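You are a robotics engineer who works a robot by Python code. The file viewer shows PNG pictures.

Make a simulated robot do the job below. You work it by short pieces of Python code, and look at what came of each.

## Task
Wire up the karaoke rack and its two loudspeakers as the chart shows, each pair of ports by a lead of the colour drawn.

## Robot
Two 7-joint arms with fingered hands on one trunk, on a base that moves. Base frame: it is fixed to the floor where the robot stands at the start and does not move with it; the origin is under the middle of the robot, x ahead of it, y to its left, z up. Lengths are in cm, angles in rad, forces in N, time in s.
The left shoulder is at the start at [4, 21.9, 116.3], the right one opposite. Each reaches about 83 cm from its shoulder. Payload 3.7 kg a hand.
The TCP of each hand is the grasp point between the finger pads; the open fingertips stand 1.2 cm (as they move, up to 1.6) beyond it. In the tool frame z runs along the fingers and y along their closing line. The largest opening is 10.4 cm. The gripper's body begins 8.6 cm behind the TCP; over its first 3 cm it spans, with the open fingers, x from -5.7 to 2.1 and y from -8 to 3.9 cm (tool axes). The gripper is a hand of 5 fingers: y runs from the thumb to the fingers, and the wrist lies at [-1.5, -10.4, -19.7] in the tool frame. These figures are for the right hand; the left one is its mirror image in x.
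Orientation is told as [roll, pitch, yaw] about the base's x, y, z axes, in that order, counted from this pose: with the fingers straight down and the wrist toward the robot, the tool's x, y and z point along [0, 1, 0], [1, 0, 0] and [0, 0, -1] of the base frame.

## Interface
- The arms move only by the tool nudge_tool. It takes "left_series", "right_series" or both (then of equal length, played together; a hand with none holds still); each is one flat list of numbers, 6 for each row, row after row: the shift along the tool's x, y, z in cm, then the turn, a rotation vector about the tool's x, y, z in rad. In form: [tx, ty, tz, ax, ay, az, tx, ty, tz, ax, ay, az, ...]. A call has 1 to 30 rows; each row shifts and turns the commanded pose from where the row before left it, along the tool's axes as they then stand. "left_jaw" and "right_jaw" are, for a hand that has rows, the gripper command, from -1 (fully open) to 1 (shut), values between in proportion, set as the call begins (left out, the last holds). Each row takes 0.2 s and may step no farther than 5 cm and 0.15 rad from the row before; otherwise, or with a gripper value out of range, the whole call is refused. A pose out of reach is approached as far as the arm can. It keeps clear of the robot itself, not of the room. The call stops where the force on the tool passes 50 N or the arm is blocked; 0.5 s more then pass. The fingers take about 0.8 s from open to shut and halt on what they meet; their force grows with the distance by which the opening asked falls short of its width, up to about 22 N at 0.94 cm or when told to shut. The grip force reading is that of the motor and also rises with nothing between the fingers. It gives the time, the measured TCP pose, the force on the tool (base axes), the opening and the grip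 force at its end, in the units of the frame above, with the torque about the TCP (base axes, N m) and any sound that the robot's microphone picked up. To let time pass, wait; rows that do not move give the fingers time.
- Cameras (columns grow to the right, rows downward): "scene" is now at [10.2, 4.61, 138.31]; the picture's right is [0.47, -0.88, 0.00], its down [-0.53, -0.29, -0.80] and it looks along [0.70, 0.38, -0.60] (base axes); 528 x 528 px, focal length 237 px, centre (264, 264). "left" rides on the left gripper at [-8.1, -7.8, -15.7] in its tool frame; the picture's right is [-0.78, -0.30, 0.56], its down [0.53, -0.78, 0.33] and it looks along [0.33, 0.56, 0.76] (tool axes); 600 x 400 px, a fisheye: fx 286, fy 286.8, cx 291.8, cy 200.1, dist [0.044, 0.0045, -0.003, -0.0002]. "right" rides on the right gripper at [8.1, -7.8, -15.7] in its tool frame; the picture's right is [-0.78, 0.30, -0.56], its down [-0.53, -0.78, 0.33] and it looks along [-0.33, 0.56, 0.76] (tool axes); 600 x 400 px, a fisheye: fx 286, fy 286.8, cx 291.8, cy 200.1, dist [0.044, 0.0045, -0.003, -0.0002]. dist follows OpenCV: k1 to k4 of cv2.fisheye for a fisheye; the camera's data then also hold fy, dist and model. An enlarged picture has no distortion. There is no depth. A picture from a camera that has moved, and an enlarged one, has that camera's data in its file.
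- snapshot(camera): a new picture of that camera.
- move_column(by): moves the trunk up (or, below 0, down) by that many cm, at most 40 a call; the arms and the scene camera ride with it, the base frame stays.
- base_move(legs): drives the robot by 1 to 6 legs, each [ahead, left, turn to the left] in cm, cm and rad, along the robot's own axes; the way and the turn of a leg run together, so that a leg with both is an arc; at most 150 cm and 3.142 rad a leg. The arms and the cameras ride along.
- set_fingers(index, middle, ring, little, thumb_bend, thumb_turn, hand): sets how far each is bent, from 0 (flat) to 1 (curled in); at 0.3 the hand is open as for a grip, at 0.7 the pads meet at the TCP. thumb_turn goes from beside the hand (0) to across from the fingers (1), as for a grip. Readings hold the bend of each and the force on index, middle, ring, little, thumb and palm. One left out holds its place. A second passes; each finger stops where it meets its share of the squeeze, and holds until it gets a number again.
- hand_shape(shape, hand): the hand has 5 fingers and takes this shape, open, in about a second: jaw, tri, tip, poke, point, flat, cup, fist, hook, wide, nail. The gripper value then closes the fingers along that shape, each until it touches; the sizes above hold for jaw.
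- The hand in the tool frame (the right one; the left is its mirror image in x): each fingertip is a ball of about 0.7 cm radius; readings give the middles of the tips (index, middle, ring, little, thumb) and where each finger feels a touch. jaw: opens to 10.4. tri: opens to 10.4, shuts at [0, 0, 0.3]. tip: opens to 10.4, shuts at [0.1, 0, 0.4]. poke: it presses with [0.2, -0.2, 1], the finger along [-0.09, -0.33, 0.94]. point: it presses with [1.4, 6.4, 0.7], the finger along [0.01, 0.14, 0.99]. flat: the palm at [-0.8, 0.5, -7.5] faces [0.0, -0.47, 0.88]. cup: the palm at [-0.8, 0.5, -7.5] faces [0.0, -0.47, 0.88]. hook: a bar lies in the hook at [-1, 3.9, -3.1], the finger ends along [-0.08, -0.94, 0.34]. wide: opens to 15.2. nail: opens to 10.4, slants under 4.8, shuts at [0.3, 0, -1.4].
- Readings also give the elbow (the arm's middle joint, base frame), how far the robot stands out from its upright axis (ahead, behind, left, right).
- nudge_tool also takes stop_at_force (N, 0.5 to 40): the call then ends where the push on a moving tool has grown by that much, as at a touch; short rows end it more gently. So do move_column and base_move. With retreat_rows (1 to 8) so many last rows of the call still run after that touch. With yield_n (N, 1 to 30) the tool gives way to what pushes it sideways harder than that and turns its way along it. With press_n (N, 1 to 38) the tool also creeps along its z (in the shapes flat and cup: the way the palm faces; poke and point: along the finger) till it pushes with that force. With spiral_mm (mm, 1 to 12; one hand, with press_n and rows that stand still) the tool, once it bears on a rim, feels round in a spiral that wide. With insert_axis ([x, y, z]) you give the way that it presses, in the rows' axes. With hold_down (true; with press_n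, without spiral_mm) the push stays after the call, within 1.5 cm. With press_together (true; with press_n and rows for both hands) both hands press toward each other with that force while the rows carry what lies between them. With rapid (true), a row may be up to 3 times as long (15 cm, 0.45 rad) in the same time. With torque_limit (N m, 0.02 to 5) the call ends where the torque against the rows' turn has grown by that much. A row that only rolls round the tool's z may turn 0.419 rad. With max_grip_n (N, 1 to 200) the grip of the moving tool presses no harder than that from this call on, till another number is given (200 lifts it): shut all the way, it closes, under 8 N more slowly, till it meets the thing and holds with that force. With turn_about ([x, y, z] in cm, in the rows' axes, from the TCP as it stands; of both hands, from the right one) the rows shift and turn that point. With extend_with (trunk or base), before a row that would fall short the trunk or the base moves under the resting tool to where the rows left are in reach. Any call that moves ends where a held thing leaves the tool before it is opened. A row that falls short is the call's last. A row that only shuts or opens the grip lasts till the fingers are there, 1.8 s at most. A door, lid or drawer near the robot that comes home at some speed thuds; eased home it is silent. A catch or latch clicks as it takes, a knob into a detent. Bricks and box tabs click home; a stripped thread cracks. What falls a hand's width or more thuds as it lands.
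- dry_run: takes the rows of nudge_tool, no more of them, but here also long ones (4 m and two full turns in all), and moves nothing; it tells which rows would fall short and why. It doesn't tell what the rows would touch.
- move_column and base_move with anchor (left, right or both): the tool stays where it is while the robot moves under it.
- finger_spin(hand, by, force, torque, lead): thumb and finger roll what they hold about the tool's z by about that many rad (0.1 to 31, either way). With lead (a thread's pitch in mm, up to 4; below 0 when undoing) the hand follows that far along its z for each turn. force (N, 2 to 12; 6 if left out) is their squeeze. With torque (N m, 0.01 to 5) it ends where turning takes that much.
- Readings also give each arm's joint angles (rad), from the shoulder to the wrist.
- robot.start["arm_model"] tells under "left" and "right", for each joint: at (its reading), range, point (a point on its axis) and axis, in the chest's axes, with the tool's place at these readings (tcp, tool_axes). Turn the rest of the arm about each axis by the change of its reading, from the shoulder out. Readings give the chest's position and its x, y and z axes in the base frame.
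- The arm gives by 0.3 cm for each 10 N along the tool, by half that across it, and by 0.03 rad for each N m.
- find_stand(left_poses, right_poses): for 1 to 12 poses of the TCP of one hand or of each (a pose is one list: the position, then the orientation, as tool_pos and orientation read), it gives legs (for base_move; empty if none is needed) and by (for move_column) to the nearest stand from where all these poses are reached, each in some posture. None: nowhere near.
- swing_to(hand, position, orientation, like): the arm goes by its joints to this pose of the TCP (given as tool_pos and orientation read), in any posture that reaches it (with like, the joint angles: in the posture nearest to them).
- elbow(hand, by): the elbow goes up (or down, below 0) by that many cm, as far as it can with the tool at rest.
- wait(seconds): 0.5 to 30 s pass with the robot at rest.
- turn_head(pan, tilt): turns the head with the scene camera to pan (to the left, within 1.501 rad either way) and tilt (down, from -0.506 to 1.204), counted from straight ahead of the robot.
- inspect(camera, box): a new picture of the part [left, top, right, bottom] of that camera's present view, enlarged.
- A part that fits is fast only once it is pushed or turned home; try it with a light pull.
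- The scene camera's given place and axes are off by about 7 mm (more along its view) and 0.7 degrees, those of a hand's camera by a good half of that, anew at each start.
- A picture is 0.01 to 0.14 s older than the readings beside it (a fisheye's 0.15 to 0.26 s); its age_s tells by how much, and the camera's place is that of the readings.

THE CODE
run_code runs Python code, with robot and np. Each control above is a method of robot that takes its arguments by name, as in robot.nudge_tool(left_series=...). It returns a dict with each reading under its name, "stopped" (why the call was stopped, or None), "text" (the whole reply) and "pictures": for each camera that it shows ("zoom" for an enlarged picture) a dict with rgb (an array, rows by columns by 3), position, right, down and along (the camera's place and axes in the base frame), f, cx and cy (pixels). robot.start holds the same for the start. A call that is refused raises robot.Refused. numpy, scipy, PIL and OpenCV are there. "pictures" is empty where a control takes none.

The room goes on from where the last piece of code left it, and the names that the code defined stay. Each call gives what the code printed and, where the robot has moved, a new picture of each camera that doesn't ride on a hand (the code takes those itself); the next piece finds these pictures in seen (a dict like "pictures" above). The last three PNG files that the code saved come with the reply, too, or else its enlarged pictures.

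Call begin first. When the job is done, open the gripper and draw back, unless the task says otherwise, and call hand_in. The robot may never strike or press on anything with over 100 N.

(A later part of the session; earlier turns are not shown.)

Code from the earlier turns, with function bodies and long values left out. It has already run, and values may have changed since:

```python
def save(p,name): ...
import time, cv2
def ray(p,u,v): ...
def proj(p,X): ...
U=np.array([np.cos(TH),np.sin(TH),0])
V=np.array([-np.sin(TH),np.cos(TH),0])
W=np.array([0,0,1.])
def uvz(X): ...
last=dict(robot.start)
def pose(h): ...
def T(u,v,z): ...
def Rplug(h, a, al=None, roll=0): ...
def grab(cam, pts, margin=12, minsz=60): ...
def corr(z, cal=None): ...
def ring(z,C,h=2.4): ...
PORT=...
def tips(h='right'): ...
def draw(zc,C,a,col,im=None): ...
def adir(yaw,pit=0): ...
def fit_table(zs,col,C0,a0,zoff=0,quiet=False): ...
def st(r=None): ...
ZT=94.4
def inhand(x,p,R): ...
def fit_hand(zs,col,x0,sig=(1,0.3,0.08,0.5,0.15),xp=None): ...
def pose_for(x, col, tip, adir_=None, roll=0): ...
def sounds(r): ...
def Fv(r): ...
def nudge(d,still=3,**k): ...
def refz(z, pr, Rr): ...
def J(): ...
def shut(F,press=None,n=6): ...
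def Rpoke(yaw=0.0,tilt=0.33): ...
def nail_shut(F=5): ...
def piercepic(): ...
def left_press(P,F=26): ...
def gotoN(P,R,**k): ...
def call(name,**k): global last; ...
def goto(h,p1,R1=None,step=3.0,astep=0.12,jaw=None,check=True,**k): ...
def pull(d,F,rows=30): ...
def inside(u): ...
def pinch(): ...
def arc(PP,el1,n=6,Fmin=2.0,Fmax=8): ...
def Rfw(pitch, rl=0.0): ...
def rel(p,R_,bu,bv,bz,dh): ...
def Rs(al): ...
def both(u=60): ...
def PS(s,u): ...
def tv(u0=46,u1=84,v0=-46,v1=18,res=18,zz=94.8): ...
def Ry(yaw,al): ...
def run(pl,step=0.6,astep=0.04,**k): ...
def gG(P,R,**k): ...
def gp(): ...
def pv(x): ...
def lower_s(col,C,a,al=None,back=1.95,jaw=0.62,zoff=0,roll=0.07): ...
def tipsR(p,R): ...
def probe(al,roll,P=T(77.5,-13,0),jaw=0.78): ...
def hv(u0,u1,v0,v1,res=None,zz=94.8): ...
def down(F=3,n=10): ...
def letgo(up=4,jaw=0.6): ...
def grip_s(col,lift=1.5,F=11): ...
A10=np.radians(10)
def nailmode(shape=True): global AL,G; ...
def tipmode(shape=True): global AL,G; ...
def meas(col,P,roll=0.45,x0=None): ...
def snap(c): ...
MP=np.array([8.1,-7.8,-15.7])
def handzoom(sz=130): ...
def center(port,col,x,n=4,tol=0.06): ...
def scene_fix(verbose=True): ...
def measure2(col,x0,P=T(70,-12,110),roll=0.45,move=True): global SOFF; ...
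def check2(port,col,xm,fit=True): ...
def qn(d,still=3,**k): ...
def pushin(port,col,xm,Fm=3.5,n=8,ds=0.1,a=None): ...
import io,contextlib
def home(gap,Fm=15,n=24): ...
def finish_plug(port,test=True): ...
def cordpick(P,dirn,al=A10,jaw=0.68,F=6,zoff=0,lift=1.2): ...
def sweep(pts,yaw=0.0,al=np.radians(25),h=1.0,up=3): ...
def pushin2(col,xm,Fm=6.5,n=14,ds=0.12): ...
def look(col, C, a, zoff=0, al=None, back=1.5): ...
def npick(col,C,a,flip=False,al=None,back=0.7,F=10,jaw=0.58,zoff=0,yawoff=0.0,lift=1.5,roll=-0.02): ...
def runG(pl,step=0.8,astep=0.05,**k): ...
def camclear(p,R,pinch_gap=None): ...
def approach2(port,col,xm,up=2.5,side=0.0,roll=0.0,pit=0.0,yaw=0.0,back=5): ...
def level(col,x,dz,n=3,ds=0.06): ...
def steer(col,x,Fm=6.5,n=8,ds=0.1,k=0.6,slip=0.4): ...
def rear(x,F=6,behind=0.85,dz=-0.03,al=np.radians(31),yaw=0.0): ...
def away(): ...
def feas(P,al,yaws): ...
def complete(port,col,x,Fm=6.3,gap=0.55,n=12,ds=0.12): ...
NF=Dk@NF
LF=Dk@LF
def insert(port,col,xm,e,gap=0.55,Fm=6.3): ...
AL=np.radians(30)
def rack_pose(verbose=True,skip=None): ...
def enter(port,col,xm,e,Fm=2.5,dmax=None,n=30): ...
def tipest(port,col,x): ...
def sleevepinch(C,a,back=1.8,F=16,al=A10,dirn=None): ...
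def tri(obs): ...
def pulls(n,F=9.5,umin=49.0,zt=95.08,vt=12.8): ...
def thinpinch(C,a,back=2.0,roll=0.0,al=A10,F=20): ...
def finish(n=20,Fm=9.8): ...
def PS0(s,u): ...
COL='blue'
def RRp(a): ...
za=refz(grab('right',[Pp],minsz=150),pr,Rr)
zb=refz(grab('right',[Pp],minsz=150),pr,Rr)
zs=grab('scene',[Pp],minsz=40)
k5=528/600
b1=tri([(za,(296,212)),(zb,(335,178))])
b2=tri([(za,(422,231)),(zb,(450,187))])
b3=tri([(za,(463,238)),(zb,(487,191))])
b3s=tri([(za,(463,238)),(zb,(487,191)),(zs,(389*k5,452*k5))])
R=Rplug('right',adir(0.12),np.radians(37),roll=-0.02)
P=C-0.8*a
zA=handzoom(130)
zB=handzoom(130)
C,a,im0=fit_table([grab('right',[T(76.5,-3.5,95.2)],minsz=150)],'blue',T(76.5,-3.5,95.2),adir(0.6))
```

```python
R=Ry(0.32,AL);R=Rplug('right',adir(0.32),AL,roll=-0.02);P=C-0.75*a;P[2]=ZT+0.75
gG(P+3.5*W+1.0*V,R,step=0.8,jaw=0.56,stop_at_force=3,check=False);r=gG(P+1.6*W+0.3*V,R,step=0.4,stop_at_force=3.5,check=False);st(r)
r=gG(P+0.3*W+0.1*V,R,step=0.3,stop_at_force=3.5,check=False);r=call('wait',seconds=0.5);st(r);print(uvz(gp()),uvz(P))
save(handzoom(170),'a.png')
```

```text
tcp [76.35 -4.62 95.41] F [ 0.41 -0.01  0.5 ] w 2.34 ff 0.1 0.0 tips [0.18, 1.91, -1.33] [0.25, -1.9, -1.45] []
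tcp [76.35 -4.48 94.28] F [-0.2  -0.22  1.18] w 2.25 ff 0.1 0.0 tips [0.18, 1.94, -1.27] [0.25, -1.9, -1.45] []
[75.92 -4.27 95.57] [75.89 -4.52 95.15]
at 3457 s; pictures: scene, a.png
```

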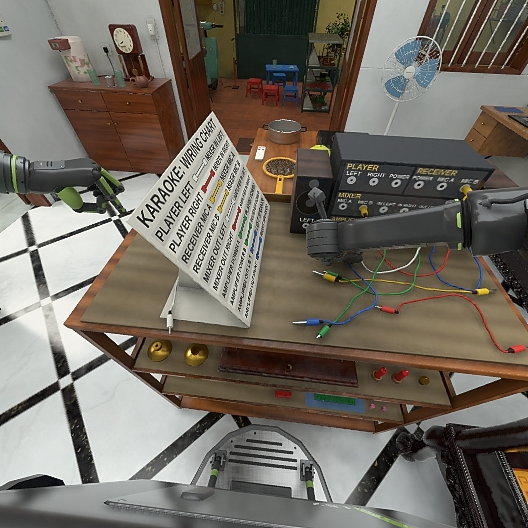

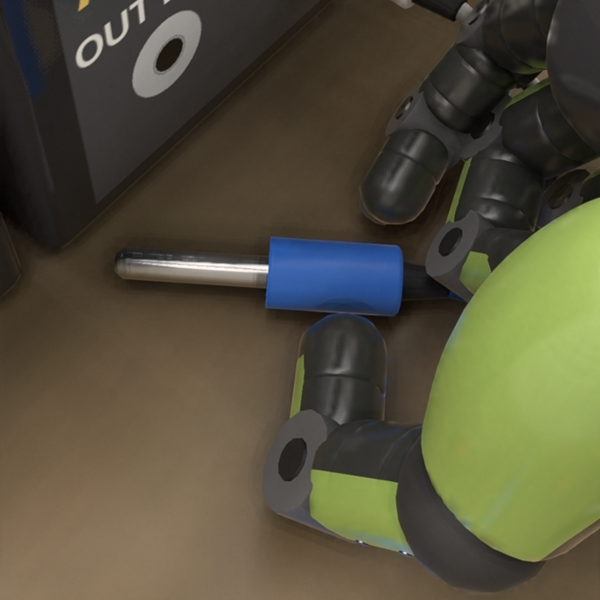

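```python
down(4.5,10);print(tips()[[0,4],2],last['right_finger forces']);r=shut(5,5.5);st(r);r=shut(10,5,n=5);st(r);print(r.get('right_touch'))
qn([-0.3,0.3,1.0]);r=call('wait',seconds=0.5);st(r);print(r.get('right_touch'));z0=handzoom(130)
gG(T(72,-2,100),Ry(0.2,AL),step=0.6)
x,im=measure2(COL,np.array([0.7,0,-0.1,0,0.0]),P=T(72,-3,108));xm=x.copy();print(xm)
save(np.hstack([z0['rgb'],im]),'a.png')
```

```text
[95.19 95.18] [0.0, 0.0, 0.1, 0.0, 1.3, 0.0]
tcp [76.25 -4.49 93.78] F [-1.09  0.06  4.7 ] w 0.85 ff 6.3 8.0 tips [0.4, 0.99, -1.35] [0.44, -1.43, -1.4] []
tcp [76.23 -4.48 93.74] F [-1.19 -0.1   4.57] w 0.79 ff 9.8 13.5 tips [0.49, 0.96, -1.42] [0.44, -1.43, -1.4] []
[[0.41, 0.61, -1.38], None, None, None, [0.57, -1.03, -1.11]]
tcp [76.02 -3.99 94.36] F [ 0.12 -0.02 -0.13] w 0.8 ff 6.0 6.1 tips [0.39, 0.98, -1.43] [0.3, -1.43, -1.53] []
[[0.28, 0.61, -1.31], None, None, None, [0.5, -0.79, -1.32]]
tcp [ 71.96  -2.61 106.76] F [-0.23  0.01 -0.04] w 0.8 ff 5.4 5.1 tips [0.39, 0.98, -1.43] [0.3, -1.43, -1.53] []
rings ['PL_L', 'PL_R', 'PL_P', 'RC_P', 'MX_A', 'MX_IL', 'MX_IR', 'AM_OL'] shift [-0.16  0.05 -0.02] rot [0.0002, 0.0001, -0.0024] res 0.002
scene rings 5 shift [-0.19  0.11  0.02] rot [-0.0007, 0.0013, -0.0014] res 0.006
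in hand [0.75, 0.087, 0.022, 0.139, 0.077, 0.0, 0.0]
in hand [0.748, 0.113, 0.072, 0.138, 0.077, 0.0, 0.0, 0.027, -0.135]
in hand [0.752, 0.044, -0.066, 0.143, 0.081, 0.0, 0.0, -0.009, -0.011]
[ 0.75  0.04 -0.07  0.14  0.08]
at 3472 s; pictures: scene, a.png
```

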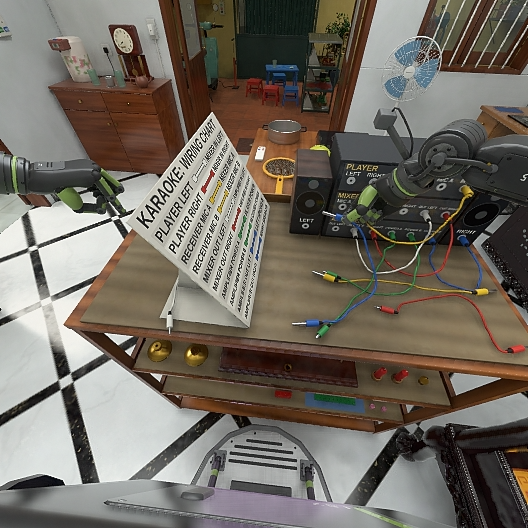

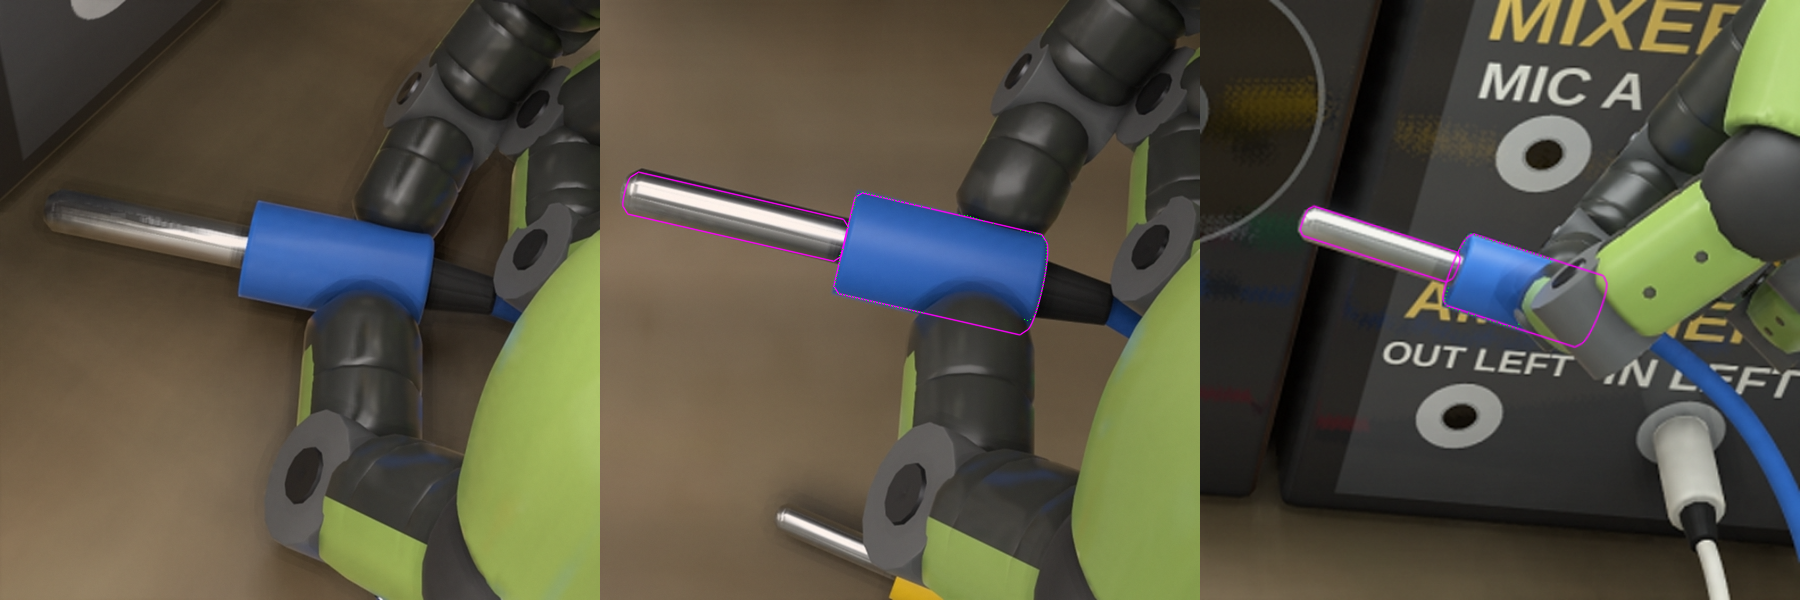

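```python
p1,R=pose_for(xm,COL,PORT['AM_OL']-NF*5+4*W,NF)
gG(T(70,-3,106),R,step=1.0,astep=0.07)
x,e=approach2('AM_OL',COL,xm,up=2.5,back=4,pit=0.0)
x,e=enter('AM_OL',COL,xm,e,Fm=2.2)
xf,im=fit_hand([handzoom(115)],COL,x,sig=(0.5,0.3,0.03,0.4,0.1));print(e,camclear(*pose('right')),uvz(pose('right')[0]+pose('right')[1]@MP))
save(np.hstack([im,cv2.resize(grab('scene',[pose('right')[0]+pose('right')[1]@MP],minsz=110)['rgb'],(600,600))]),'a.png')
```

```text
camera to face with pin 60% in: 1.29
tip-port [-0.53  0.02  0.02] dir [-0.03  0.01] dx [ 0.01  0.06 -0.03]
q [1.766, 0.145, -2.143, 1.346, -1.792, 1.639, -0.08] elbow [ 52.8  -15.1  126.74]
tcp [75.6  -4.69 96.68] F [ 0.16 -0.13 -0.3 ] w 0.73 ff 4.4 4.3 tips [0.32, 0.95, -1.32] [0.27, -1.4, -1.46] []
F [ 0.22 -0.22 -0.15] w 0.73 4.4 [] tip-port [-0.29  0.06  0.05] dir [-0.03  0.01] dx [ 0.01  0.06 -0.03]
F [-0.   -0.13  0.06] w 0.77 5.2 [] tip-port [-0.01 -0.03 -0.01] dir [-0.03  0.01] dx [ 0.01  0.06 -0.03]
F [-0.04  0.12 -0.06] w 0.77 5.3 [] tip-port [ 0.03 -0.03 -0.01] dir [-0.04  0.01] dx [ 0.01  0.05 -0.04]
F [ 0.11 -0.3   0.03] w 0.77 5.3 [] tip-port [ 0.09 -0.07  0.17] dir [-0.04  0.01] dx [ 0.01  0.05 -0.04]
F [ 0.3  -0.17 -0.17] w 0.77 5.0 [] tip-port [ 0.26  0.05 -0.08] dir [-0.03  0.01] dx [ 0.01  0.05 -0.03]
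F [-0.2   0.36 -0.08] w 0.76 4.7 [] tip-port [ 0.2   0.27 -0.12] dir [0.01 0.  ] dx [-0.04  0.11  0.01]
F [-0.27 -0.33 -0.29] w 0.77 4.8 [] tip-port [0.47 0.08 0.1 ] dir [-0.01  0.01] dx [-0.04  0.09 -0.01]
F [-0.18 -0.25  0.02] w 0.77 4.9 [] tip-port [ 0.67 -0.08 -0.1 ] dir [-0.05  0.01] dx [-0.01  0.06 -0.05]
F [-0.14 -0.12 -0.28] w 0.76 4.8 [] tip-port [ 0.82 -0.01  0.04] dir [-0.06  0.01] dx [-0.01  0.05 -0.06]
F [-0.25 -0.22 -0.18] w 0.76 4.9 [] tip-port [ 0.91 -0.08 -0.06] dir [-0.07  0.01] dx [-0.    0.04 -0.07]
F [-0.22 -0.13  0.19] w 0.76 5.0 [] tip-port [ 1.19 -0.16  0.05] dir [-0.07  0.01] dx [-0.01  0.04 -0.07]
F [-1.76 -0.7   0.35] w 0.7 8.8 [] tip-port [ 1.26 -0.17  0.07] dir [-0.05  0.01] dx [-0.06 -0.   -0.05]
F [-5.06 -1.17  0.28] w 0.7 10.1 [] tip-port [ 1.27 -0.17  0.03] dir [-0.03  0.01] dx [-0.08 -0.03 -0.03]
in hand [0.668, 0.018, -0.071, 0.116, 0.082, 0.0, 0.0]
[ 1.27 -0.17  0.03] 1.79422852630859 [ 79.18   2.81 114.33]
at 3495 s; pictures: scene, a.png
```

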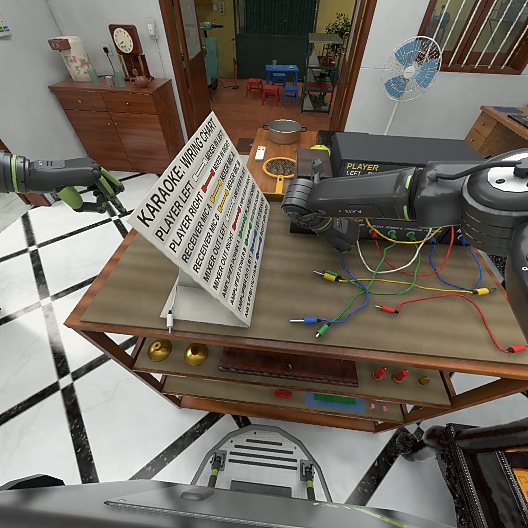

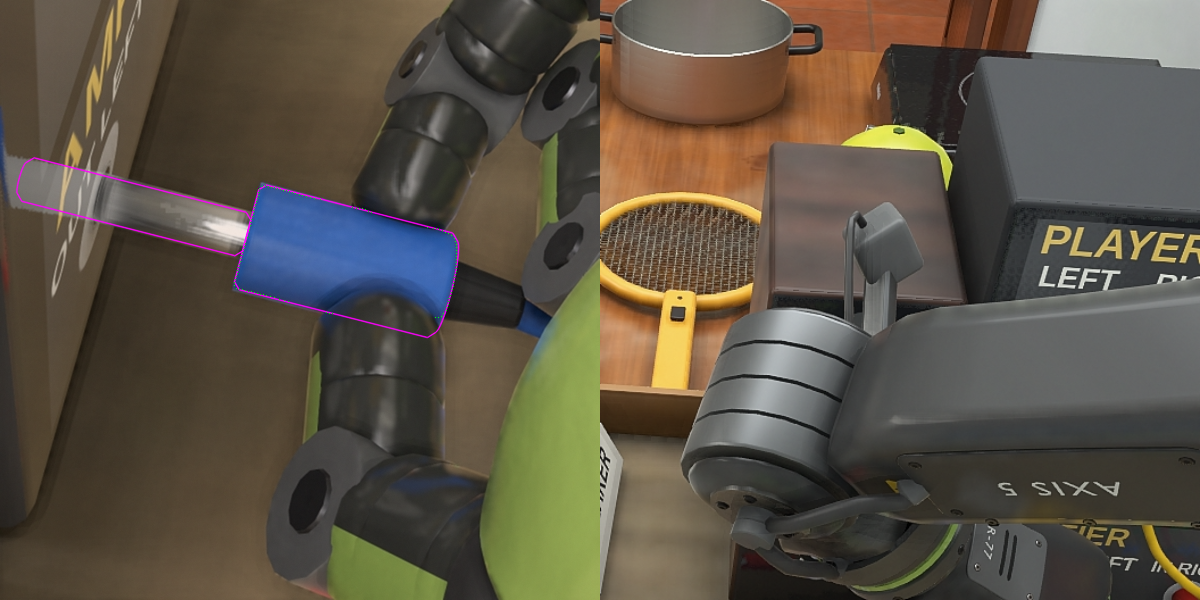

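```python
def wig(moves,col,x,port):
    for d in moves:
        r=qn(d);F=Fv(r)
        with contextlib.redirect_stdout(io.StringIO()): x,im=fit_hand([handzoom(115)],col,x,sig=(0.5,0.3,0.02,0.4,0.05))
        p,R=pose('right');C,a=inhand(x,p,R)
        print(d,'F',F,'tip',tipest(port,col,x),'dir',np.array([a@LF,a[2]]),'x',np.round(x,2),r['right_finger forces'][0],sounds(r))
        if r['stopped'] or F[0]<-7: break
    return x,im
xf,im=wig([[-0.08,-0.1,0],[0,-0.1,0],[0.05,-0.1,0],[0.05,0,0]],COL,xf,'AM_OL');save(im,'a.png')
```

```text
[-0.08, -0.1, 0] F [-4.27 -0.8   0.66] tip [ 1.3  -0.18  0.03] dir [-0.02  0.01] x [ 0.68  0.03 -0.07  0.12  0.08] 9.9 []
[0, -0.1, 0] F [-3.96 -0.05  0.62] tip [ 1.38 -0.22 -0.13] dir [-0.02  0.01] x [ 0.7   0.05 -0.07  0.12  0.08] 9.0 []
[0.05, -0.1, 0] F [-3.84  0.79  0.44] tip [ 1.4  -0.16 -0.12] dir [-0.  0.] x [ 0.7   0.07 -0.08  0.14  0.07] 8.9 []
[0.05, 0, 0] F [-4.01  1.18 -0.03] tip [ 1.41 -0.15 -0.12] dir [-0.  0.] x [ 0.71  0.07 -0.08  0.14  0.08] 9.1 []
at 3499 s; pictures: scene, a.png
```

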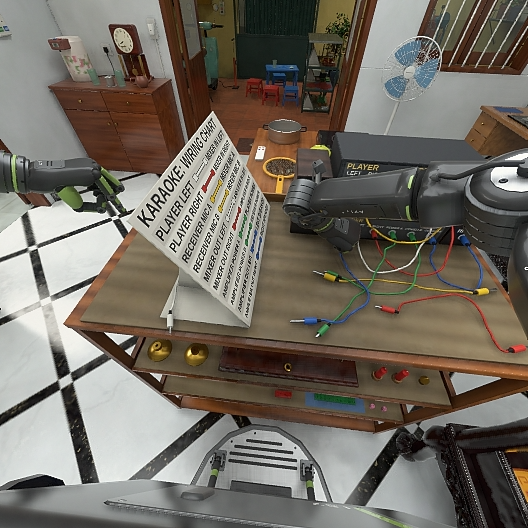

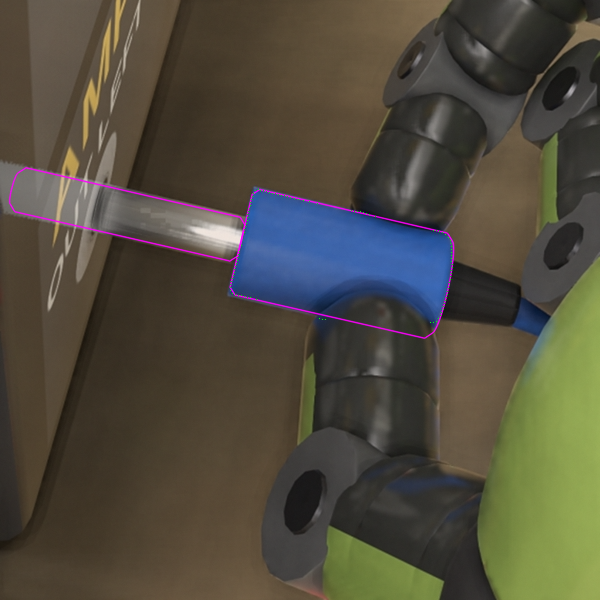

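```python
def feed(col,x,port,n=8,ds=0.1,Fm=6.3,depth=1.95):
    for i in range(n):
        F=Fv(last)
        d=[ds if F[0]>-5.2 else (0.04 if F[0]>-Fm else 0.0),float(np.clip(F[1]*0.06,-.08,.08)),float(np.clip(F[2]*0.06,-.08,.08))]
        x,im=wig([list(np.round(d,2))],col,x,port)
        if last['stopped'] or Fv(last)[0]<-7.5 or tipest(port,col,x)[0]>depth or x[0]<0.15: break
    return x,im
xf,im=feed(COL,xf,'AM_OL',n=10);save(im,'a.png')
```

```text
[np.float64(0.1), np.float64(0.07), np.float64(-0.0)] F [-4.47  0.56  0.14] tip [ 1.41 -0.22 -0.14] dir [ 0. -0.] x [ 0.69  0.06 -0.08  0.14  0.07] 9.1 []
[np.float64(0.1), np.float64(0.03), np.float64(0.01)] F [-2.75  0.47 -0.15] tip [ 1.71 -0.09  0.07] dir [-0.01  0.01] x [ 0.74  0.07 -0.07  0.14  0.08] 8.9 []
[np.float64(0.1), np.float64(0.03), np.float64(-0.01)] F [-2.7   0.92 -0.59] tip [ 1.92 -0.03 -0.04] dir [-0.  0.] x [ 0.74  0.08 -0.07  0.14  0.08] 9.0 []
[np.float64(0.1), np.float64(0.06), np.float64(-0.04)] F [-4.47 -0.45  0.85] tip [ 1.95 -0.11  0.09] dir [-0.02  0.01] x [ 0.72  0.04 -0.07  0.12  0.08] 10.2 []
at 3503 s; pictures: scene, a.png
```

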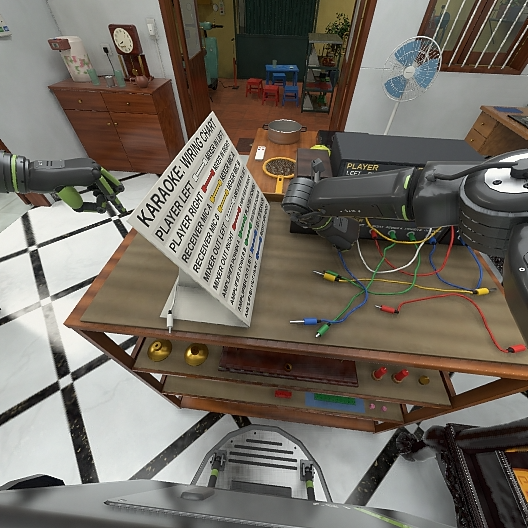

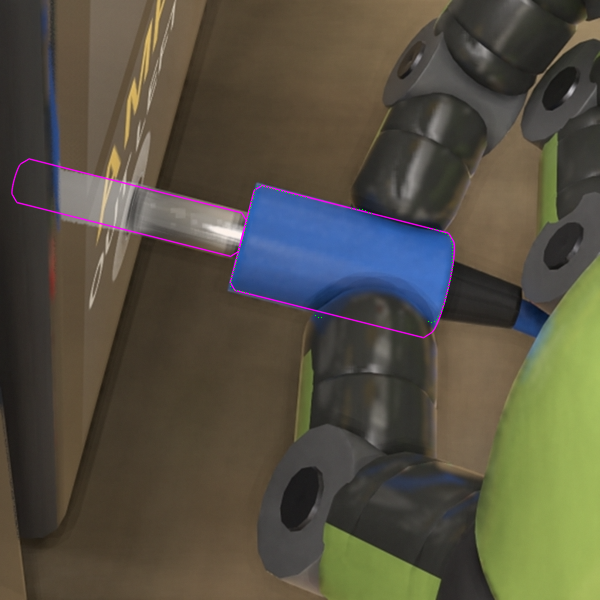

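```python
xf,im=feed(COL,xf,'AM_OL',n=2,depth=2.15)
def seatit(port,x,gap=1.3):
    im2=rear(x)
    if last['right_finger forces'][0]<0.8: print('missed');return False,im2
    ok=home(gap);z=handzoom(130)
    if ok: z=finish_plug(port)
    return ok,np.hstack([im2,z['rgb']])
ok,im=seatit('AM_OL',xf);save(im,'a.png');print(ok)
```

```text
[np.float64(0.1), np.float64(-0.03), np.float64(0.05)] F [-4.13 -0.63 -0.03] tip [ 1.97 -0.1   0.1 ] dir [-0.02  0.01] x [ 0.72  0.05 -0.07  0.12  0.08] 9.8 []
[np.float64(0.1), np.float64(-0.04), np.float64(-0.0)] F [-3.76 -0.03  0.44] tip [ 2.04 -0.14  0.07] dir [-0.01  0.01] x [ 0.72  0.06 -0.07  0.13  0.08] 9.8 []
tcp [76.85 -4.87 96.42] F [-0.15 -0.63  0.13] w 0.1 ff 5.8 3.5 tips [0.4, 0.69, -1.31] [0.17, -1.1, -1.47] []
[[0.43, 0.09, -1.35], None, None, None, [0.28, -0.52, -1.36]]
0.06 F [-3.68 -0.78  0.16] w 0.15 8.0 4.1 []
0.03 F [-5.31 -0.75 -0.04] w 0.15 9.2 4.4 []
0.29 F [-6.58 -0.49  0.22] w 0.15 10.1 4.6 []
0.31 F [-8.65 -0.83  0.2 ] w 0.19 12.3 4.8 []
0.34 F [-9.26 -0.55 -0.18] w 0.19 13.0 4.8 []
0.5 F [-10.76  -0.39   0.14] w 0.19 14.4 4.8 []
0.67 F [-8.77 -0.08  0.22] w 0.19 12.1 4.8 []
0.77 F [-9.84 -0.03  0.39] w 0.2 13.1 5.1 []
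1.05 F [-8.32  0.27  0.  ] w 0.18 11.5 4.8 []
1.25 F [-8.37 -0.21  0.19] w 0.18 11.4 4.6 []
1.44 F [-8.08 -0.27 -0.08] w 0.17 11.4 4.7 ['heard: snap']
home F [-8.74 -0.09  0.34] []
pull [3.57 1.5  0.43] []
True
at 3529 s; pictures: scene, a.png
```

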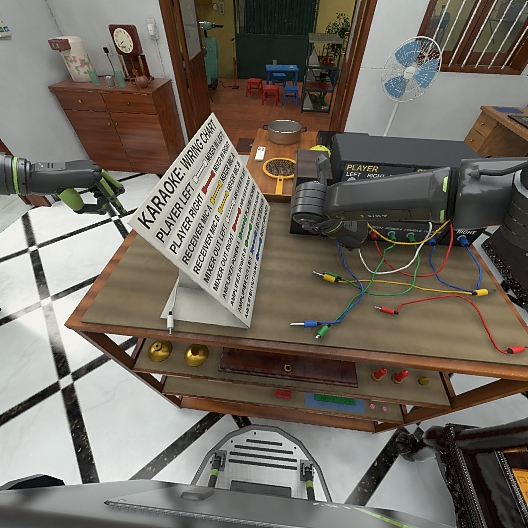

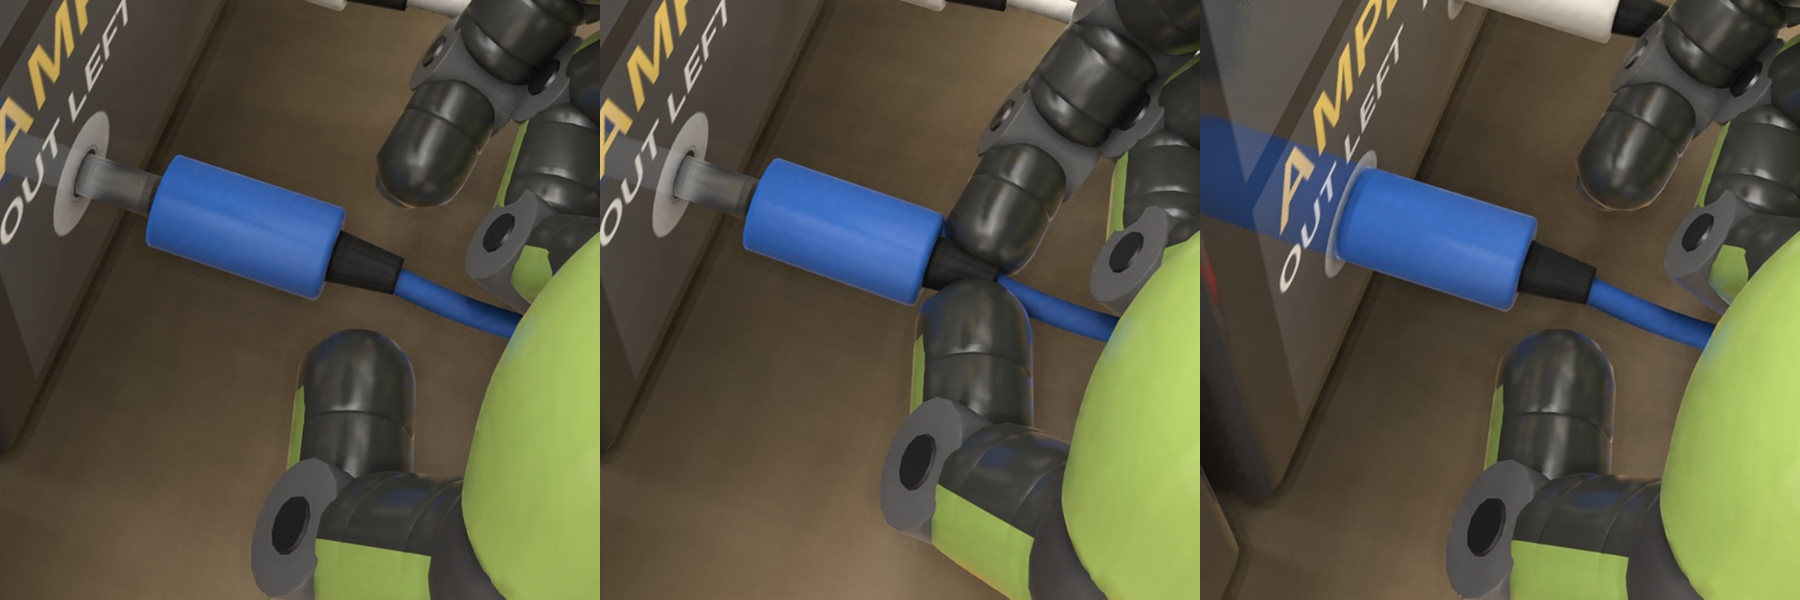

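```python
qn([-3,1,2]);gG(T(68,0,106),Ry(0.0,AL),step=1.0);call('wait',seconds=0.6)
def survey(n):
    pr,Rr=rack_pose(True,skip=('SP_L',));d=PORT[n]-pr
    z=refz(grab('right',[PORT[n]],minsz=70),pr,Rr);zc=corr(z);b,im=ring(zc,PORT[n],2.0);print(n,uvz(b[0]),b[1],uvz(PORT[n]));return ray(zc,*proj(zc,b[0]))
r1=survey('SP_L')
gG(T(68,-12,106),Ry(0.3,AL),step=1.0);call('wait',seconds=0.6);r2=survey('SP_L')
A=np.zeros((3,3));b=np.zeros(3)
for o,d in (r1,r2):
    d=d/np.linalg.norm(d);M=np.eye(3)-np.outer(d,d);A+=M;b+=M@o
print(uvz(np.linalg.solve(A,b)))
away();save(tv(),'a.png')
```

```text
rings ['PL_L', 'PL_R', 'PL_P', 'MX_A', 'MX_IL', 'MX_IR'] shift [-0.44  0.09 -0.06] rot [-0.0012, -0.001, -0.0005] res 0.003
SP_L [80.94  3.74 98.12] 2.891875 [80.94  3.75 97.85]
rings ['PL_L', 'PL_R', 'PL_P', 'RC_P', 'MX_A', 'MX_IL', 'MX_IR'] shift [-0.35  0.14  0.06] rot [0.0012, -0.0022, 0.0001] res 0.003
SP_L [80.94  3.64 98.07] 2.914375 [80.94  3.75 97.85]
[81.06  3.7  97.9 ]
at 3542 s; pictures: scene, a.png
```

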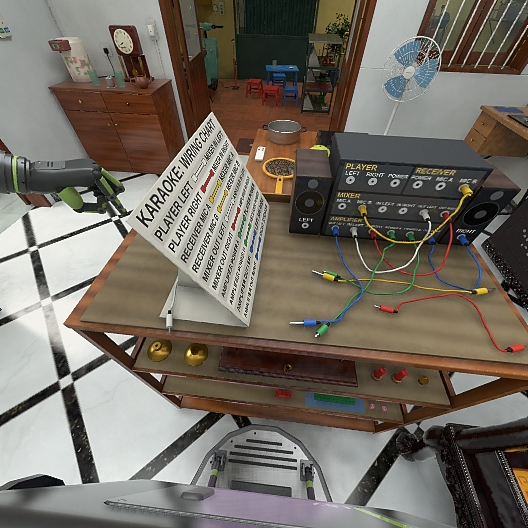

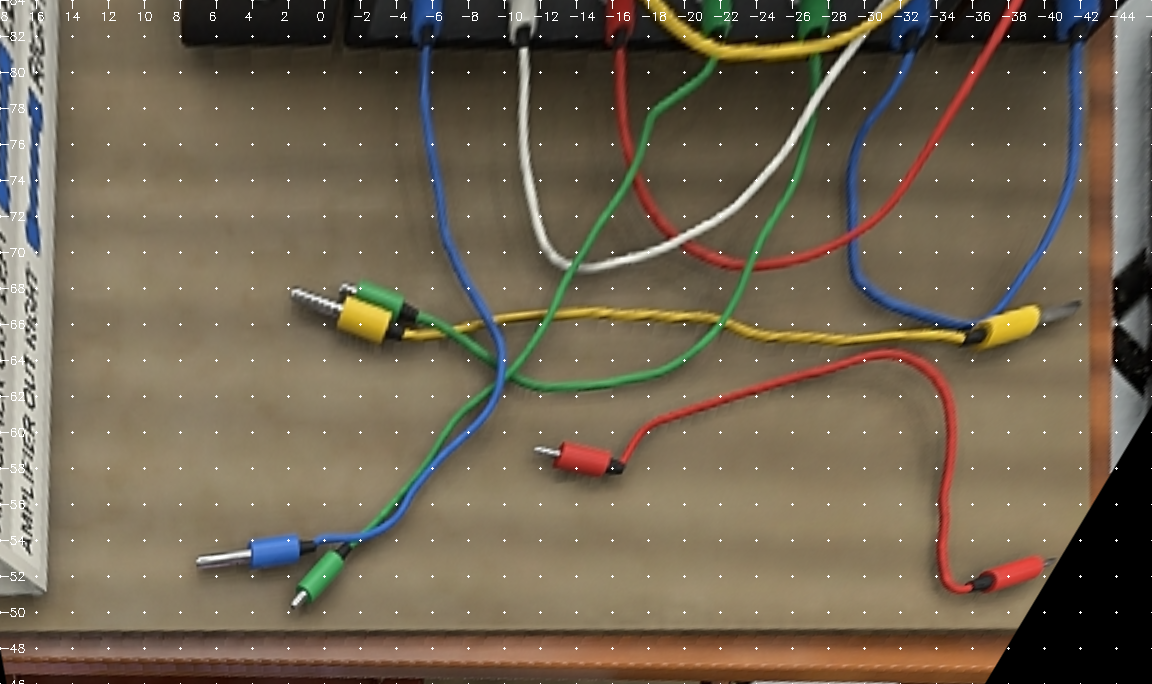

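```python
PORT['SP_L']=T(81.0,3.7,98.0)
COL='yellow'
gG(T(63,-8,108),Ry(1.15,0.3),step=2,astep=0.1);gG(T(65,-3.5,100.5),Ry(1.15,A10),step=1.2,jaw=0.62);call('wait',seconds=0.6)
C,a,im0=fit_table([grab('right',[T(66.3,-2,95.2)],minsz=150)],'yellow',T(66.2,-2.2,95.2),adir(1.15))
R=Rplug('right',a,A10,roll=-0.02);P=C+3.3*a;P[2]=ZT+0.75
gG(P+3*W,R,step=0.8);gG(P+0.4*W,R,step=0.4,stop_at_force=2.5,check=False);z0=handzoom(170)
down(3,8);r=shut(6,3);st(r);r=nudge([0,0,0.6]);r=shut(10,n=3);st(r);print(r.get('right_touch'))
save(np.hstack([im0,z0['rgb'],handzoom(170)['rgb']]),'a.png')
```

```text
yellow C [65.89 -2.18 95.1 ] yaw 1.208 medres 0.006
tcp [67.26  0.54 93.56] F [-0.08 -0.02  2.66] w 0.23 ff 4.8 7.4 tips [0.41, 0.5, -1.44] [0.35, -1.21, -1.6] []
tcp [67.25  0.69 94.08] F [ 0.08  0.09 -0.04] w 0.21 ff 2.8 2.8 [0.41, 0.5, -1.44] [0.17, -1.17, -1.5] []
tcp [67.24  0.68 94.08] F [-0.01 -0.35 -0.2 ] w 0.06 ff 3.8 3.7 tips [0.47, 0.65, -1.33] [0.33, -1.14, -1.46] []
[[0.47, 0.13, -1.31], None, None, None, [0.3, -0.67, -1.31]]
at 3559 s; pictures: scene, a.png
```

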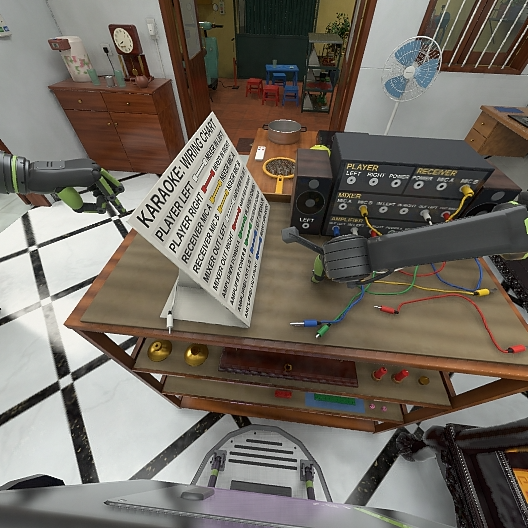

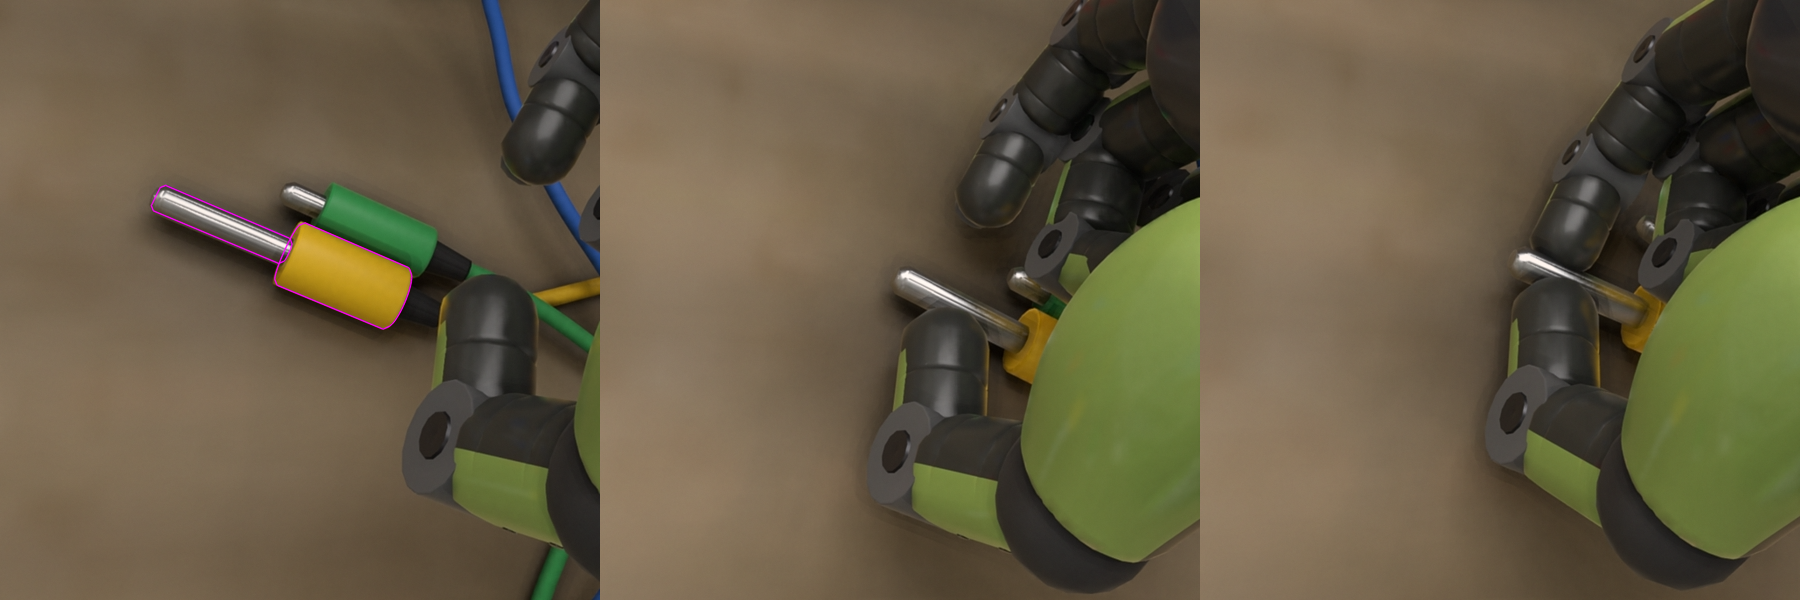

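```python
runG([(T(65,4,95.7),Ry(1.45,A10)),(T(63,10.5,95.7),Ry(1.5,A10))],step=0.4,stop_at_force=3)
z0=handzoom(170);letgo(up=3,jaw=0.6);gG(T(61,3,101),Ry(1.5,AL),step=1.0);call('wait',seconds=0.6)
C,a,im0=fit_table([grab('right',[T(63,7.3,95.2)],minsz=150)],'yellow',T(63,7.3,95.2),adir(1.55))
save(np.hstack([z0['rgb'],im0]),'a.png')
```

```text
[65.07  3.88 95.62] [ 0.17 -0.56 -0.6 ] 4.5 []
[62.98 10.52 95.67] [-0.1 -0.8 -0.1] 4.4 []
yellow C [63.36  7.55 95.1 ] yaw 1.622 medres 0.007
at 3572 s; pictures: scene, a.png
```

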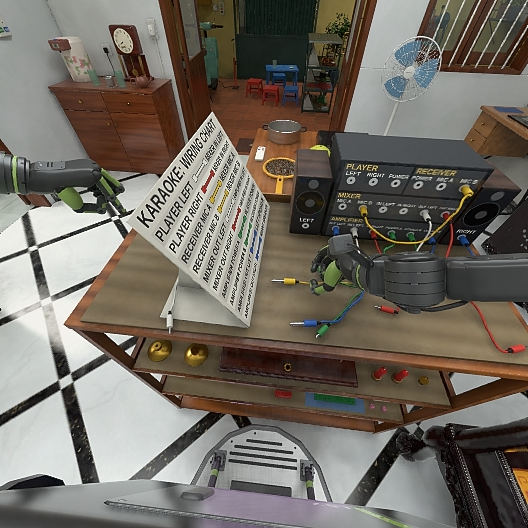

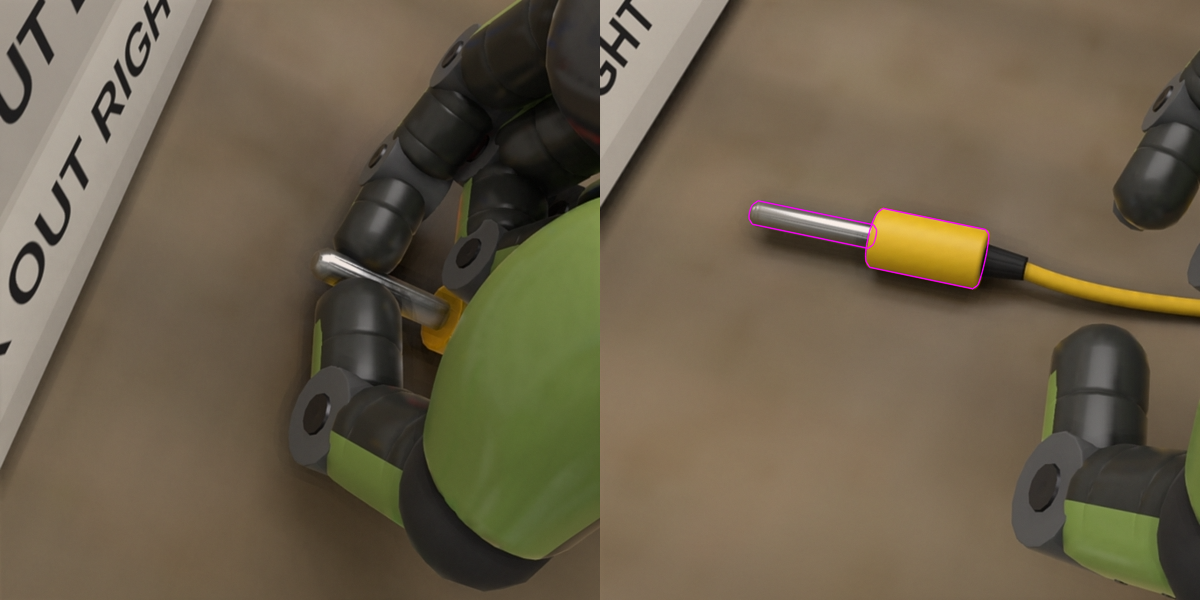

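```python
im=npick('yellow',C,a,back=0.7,jaw=0.52)
pl=[(T(62,10,101),Ry(1.5,0.65)),(T(61,14,109),Ry(1.5,0.85)),(T(60,19,117),Ry(1.45,1.05))]
runG(pl,step=0.5,astep=0.05,stop_at_force=3);call('wait',seconds=0.5)
save(im,'a.png');save(grab('scene',[T(48,10,94.4),T(48,-40,94.4),T(80,-40,94.4),T(80,10,94.4)],margin=3),'b.png')
```

```text
yellow C [63.52  7.36 95.1 ] yaw 1.615 medres 0.003
yellow C [63.51  7.41 95.1 ] yaw 1.643 medres 0.017
down [95.12 95.16] [0.0, 0.0, 0.0, 0.1, 3.2, 0.0]
tcp [63.99  7.13 93.83] F [-1.3   0.14  4.65] w 0.89 ff 8.1 8.3 tips [0.26, 0.95, -1.37] [0.44, -1.43, -1.55] []
tcp [63.97  7.11 93.81] F [-0.49  0.25  3.93] w 0.83 ff 10.2 13.0 tips [0.48, 1.09, -1.41] [0.32, -1.3, -1.54] []
[[0.45, 0.59, -1.41], None, None, None, [0.31, -0.96, -1.32]]
tcp [63.99  7.07 95.14] F [-0.33 -0.2  -0.37] w 0.79 ff 5.5 5.2 tips [0.37, 0.91, -1.32] [0.3, -1.38, -1.5] []
[[0.31, 0.53, -1.22], None, None, None, [0.25, -0.88, -1.38]]
[ 62.03  10.12 100.93] [-0.31  0.39  0.5 ] 5.5 []
[ 60.91  13.94 108.71] [ 0.41 -0.41 -1.  ] 5.4 []
[ 59.93  18.95 117.09] [-0.15 -0.17  0.3 ] 5.2 []
at 3598 s; pictures: scene, a.png, b.png
```

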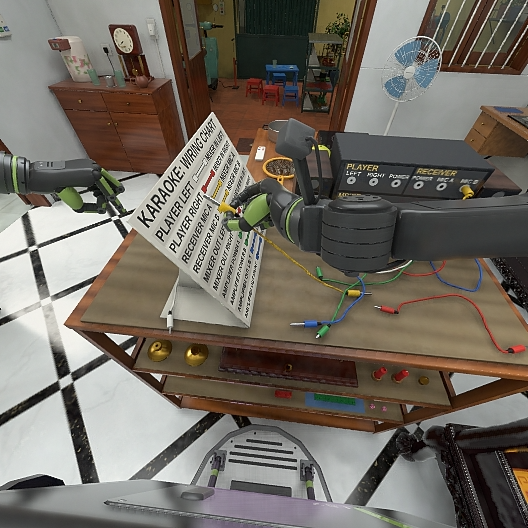

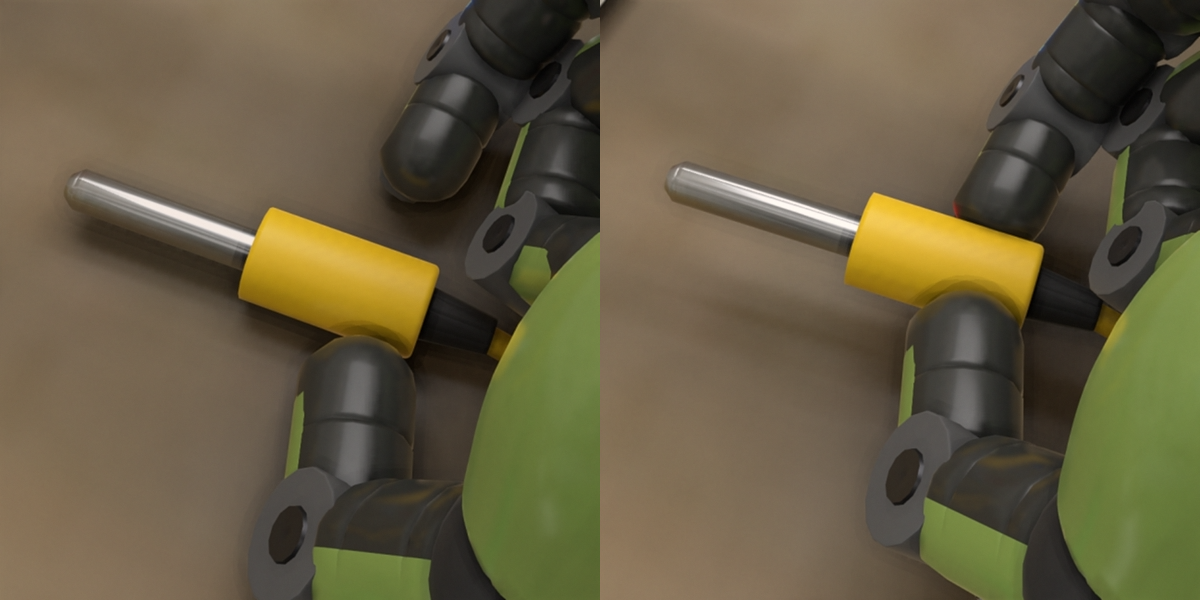

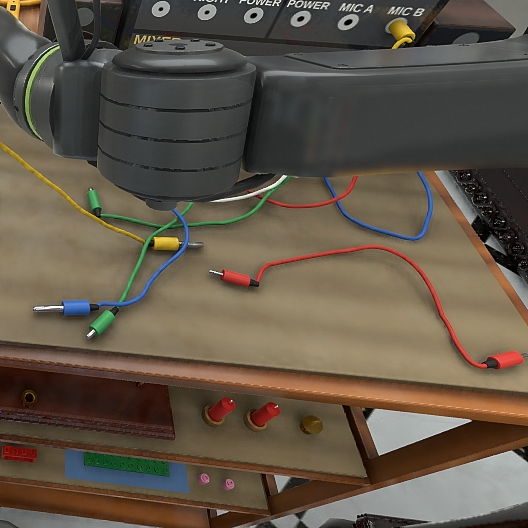

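```python
runG([(T(60,23,122),Ry(1.4,1.1)),(T(60,22,128),Ry(1.3,1.15))],step=0.4,astep=0.05,stop_at_force=3);call('wait',seconds=0.5)
z1=grab('scene',[T(48,15,94.4),T(48,-20,94.4),T(76,-20,94.4),T(76,15,94.4)],margin=3)
runG([(T(60,13,135),Ry(1.2,1.2))],step=0.4,astep=0.05,stop_at_force=3);call('wait',seconds=4)
z2=grab('scene',[T(48,15,94.4),T(48,-20,94.4),T(76,-20,94.4),T(76,15,94.4)],margin=3)
save(np.hstack([z1['rgb'],z2['rgb']]),'b.png');J()
```

```text
[ 59.97  23.14 122.05] [ 0.92 -0.03 -0.5 ] 5.3 []
[ 60.17  21.95 127.91] [-1.41 -0.67 -0.6 ] 5.0 []
[ 59.84  13.09 135.  ] [-0.17 -0.27  0.  ] 4.5 []
q [2.009, 0.613, -1.306, 2.199, -2.152, 1.243, -0.536] elbow [ 45.78 -28.62 133.72]
at 3616 s; pictures: scene, b.png
```

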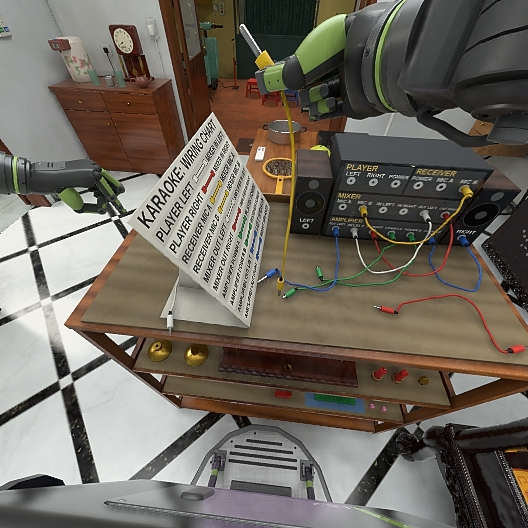

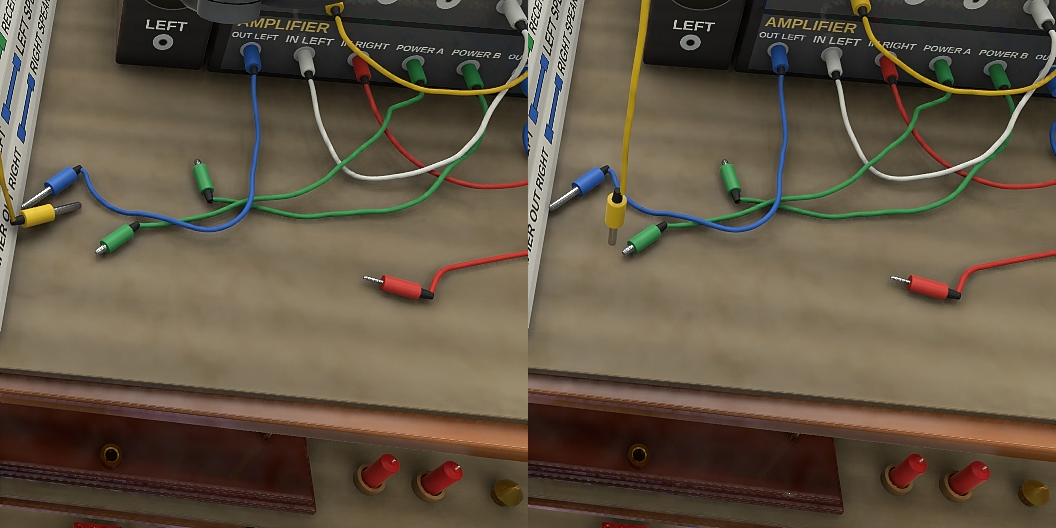

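```python
runG([(T(57,6,134),Ry(1.25,1.15))],step=0.3);call('wait',seconds=4)
ims=[]
for P,R in [(T(57,5.5,131),Ry(1.25,1.15)),(T(57,-1,129.5),Ry(1.25,1.1)),(T(58,-9,125),Ry(1.2,1.0)),(T(65,-10,119),Ry(0.8,0.8))]:
    runG([(P,R)],step=0.35);call('wait',seconds=0.5);ims.append(grab('scene',[T(47,12,94.4),T(47,-16,94.4),T(66,0,100)])['rgb'])
save(np.vstack([np.hstack(ims[:2]),np.hstack(ims[2:])]),'b.png');J()
runG([(T(71,-7,113),Ry(0.5,0.6))],step=0.6)
x,im=measure2(COL,np.array([0.7,0,-0.1,0,0.15]),P=T(72,-6,111));xm=x.copy();print(xm);save(im,'a.png')
```

```text
[ 57.05   5.87 133.87] [-0.56 -0.17  0.3 ] 4.6 []
[ 57.19   5.54 131.11] [-1.12  0.08 -0.2 ] 4.5 []
[ 56.8   -1.07 129.27] [-0.17  0.56 -0.4 ] 4.5 []
[ 57.84  -9.18 125.24] [-0.24 -0.14  0.1 ] 4.4 []
[ 65.17  -9.99 119.05] [-0.2  -0.36 -0.5 ] 4.3 []
q [1.773, 1.129, -1.429, 2.34, -2.211, 1.405, -0.852] elbow [ 36.69 -40.22 125.18]
[ 70.87  -6.86 112.91] [ 0.53 -1.17 -0.1 ] 4.2 []
tcp [ 72.13  -5.67 109.68] F [ 0.02  0.21 -0.09] w 0.84 ff 3.7 3.8 tips [0.42, 0.97, -1.35] [0.34, -1.41, -1.58] []
rings ['PL_L', 'PL_R', 'PL_P', 'RC_P', 'RC_A', 'MX_A', 'MX_IR'] shift [-0.19  0.06  0.  ] rot [-0.0002, -0.0006, -0.0014] res 0.002
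scene rings 4 shift [-0.21  0.11  0.03] rot [-0.0011, 0.0018, -0.0012] res 0.006
in hand [0.706, 0.019, -0.058, 0.007, 0.194, 0.0, -0.0]
in hand [0.708, -0.007, -0.108, 0.011, 0.2, 0.0, -0.0, -0.034, -0.017]
in hand [0.703, -0.005, -0.108, 0.006, 0.195, 0.0, 0.0, -0.021, -0.01]
[ 0.7  -0.01 -0.11  0.01  0.2 ]
at 3657 s; pictures: scene, b.png, a.png
```

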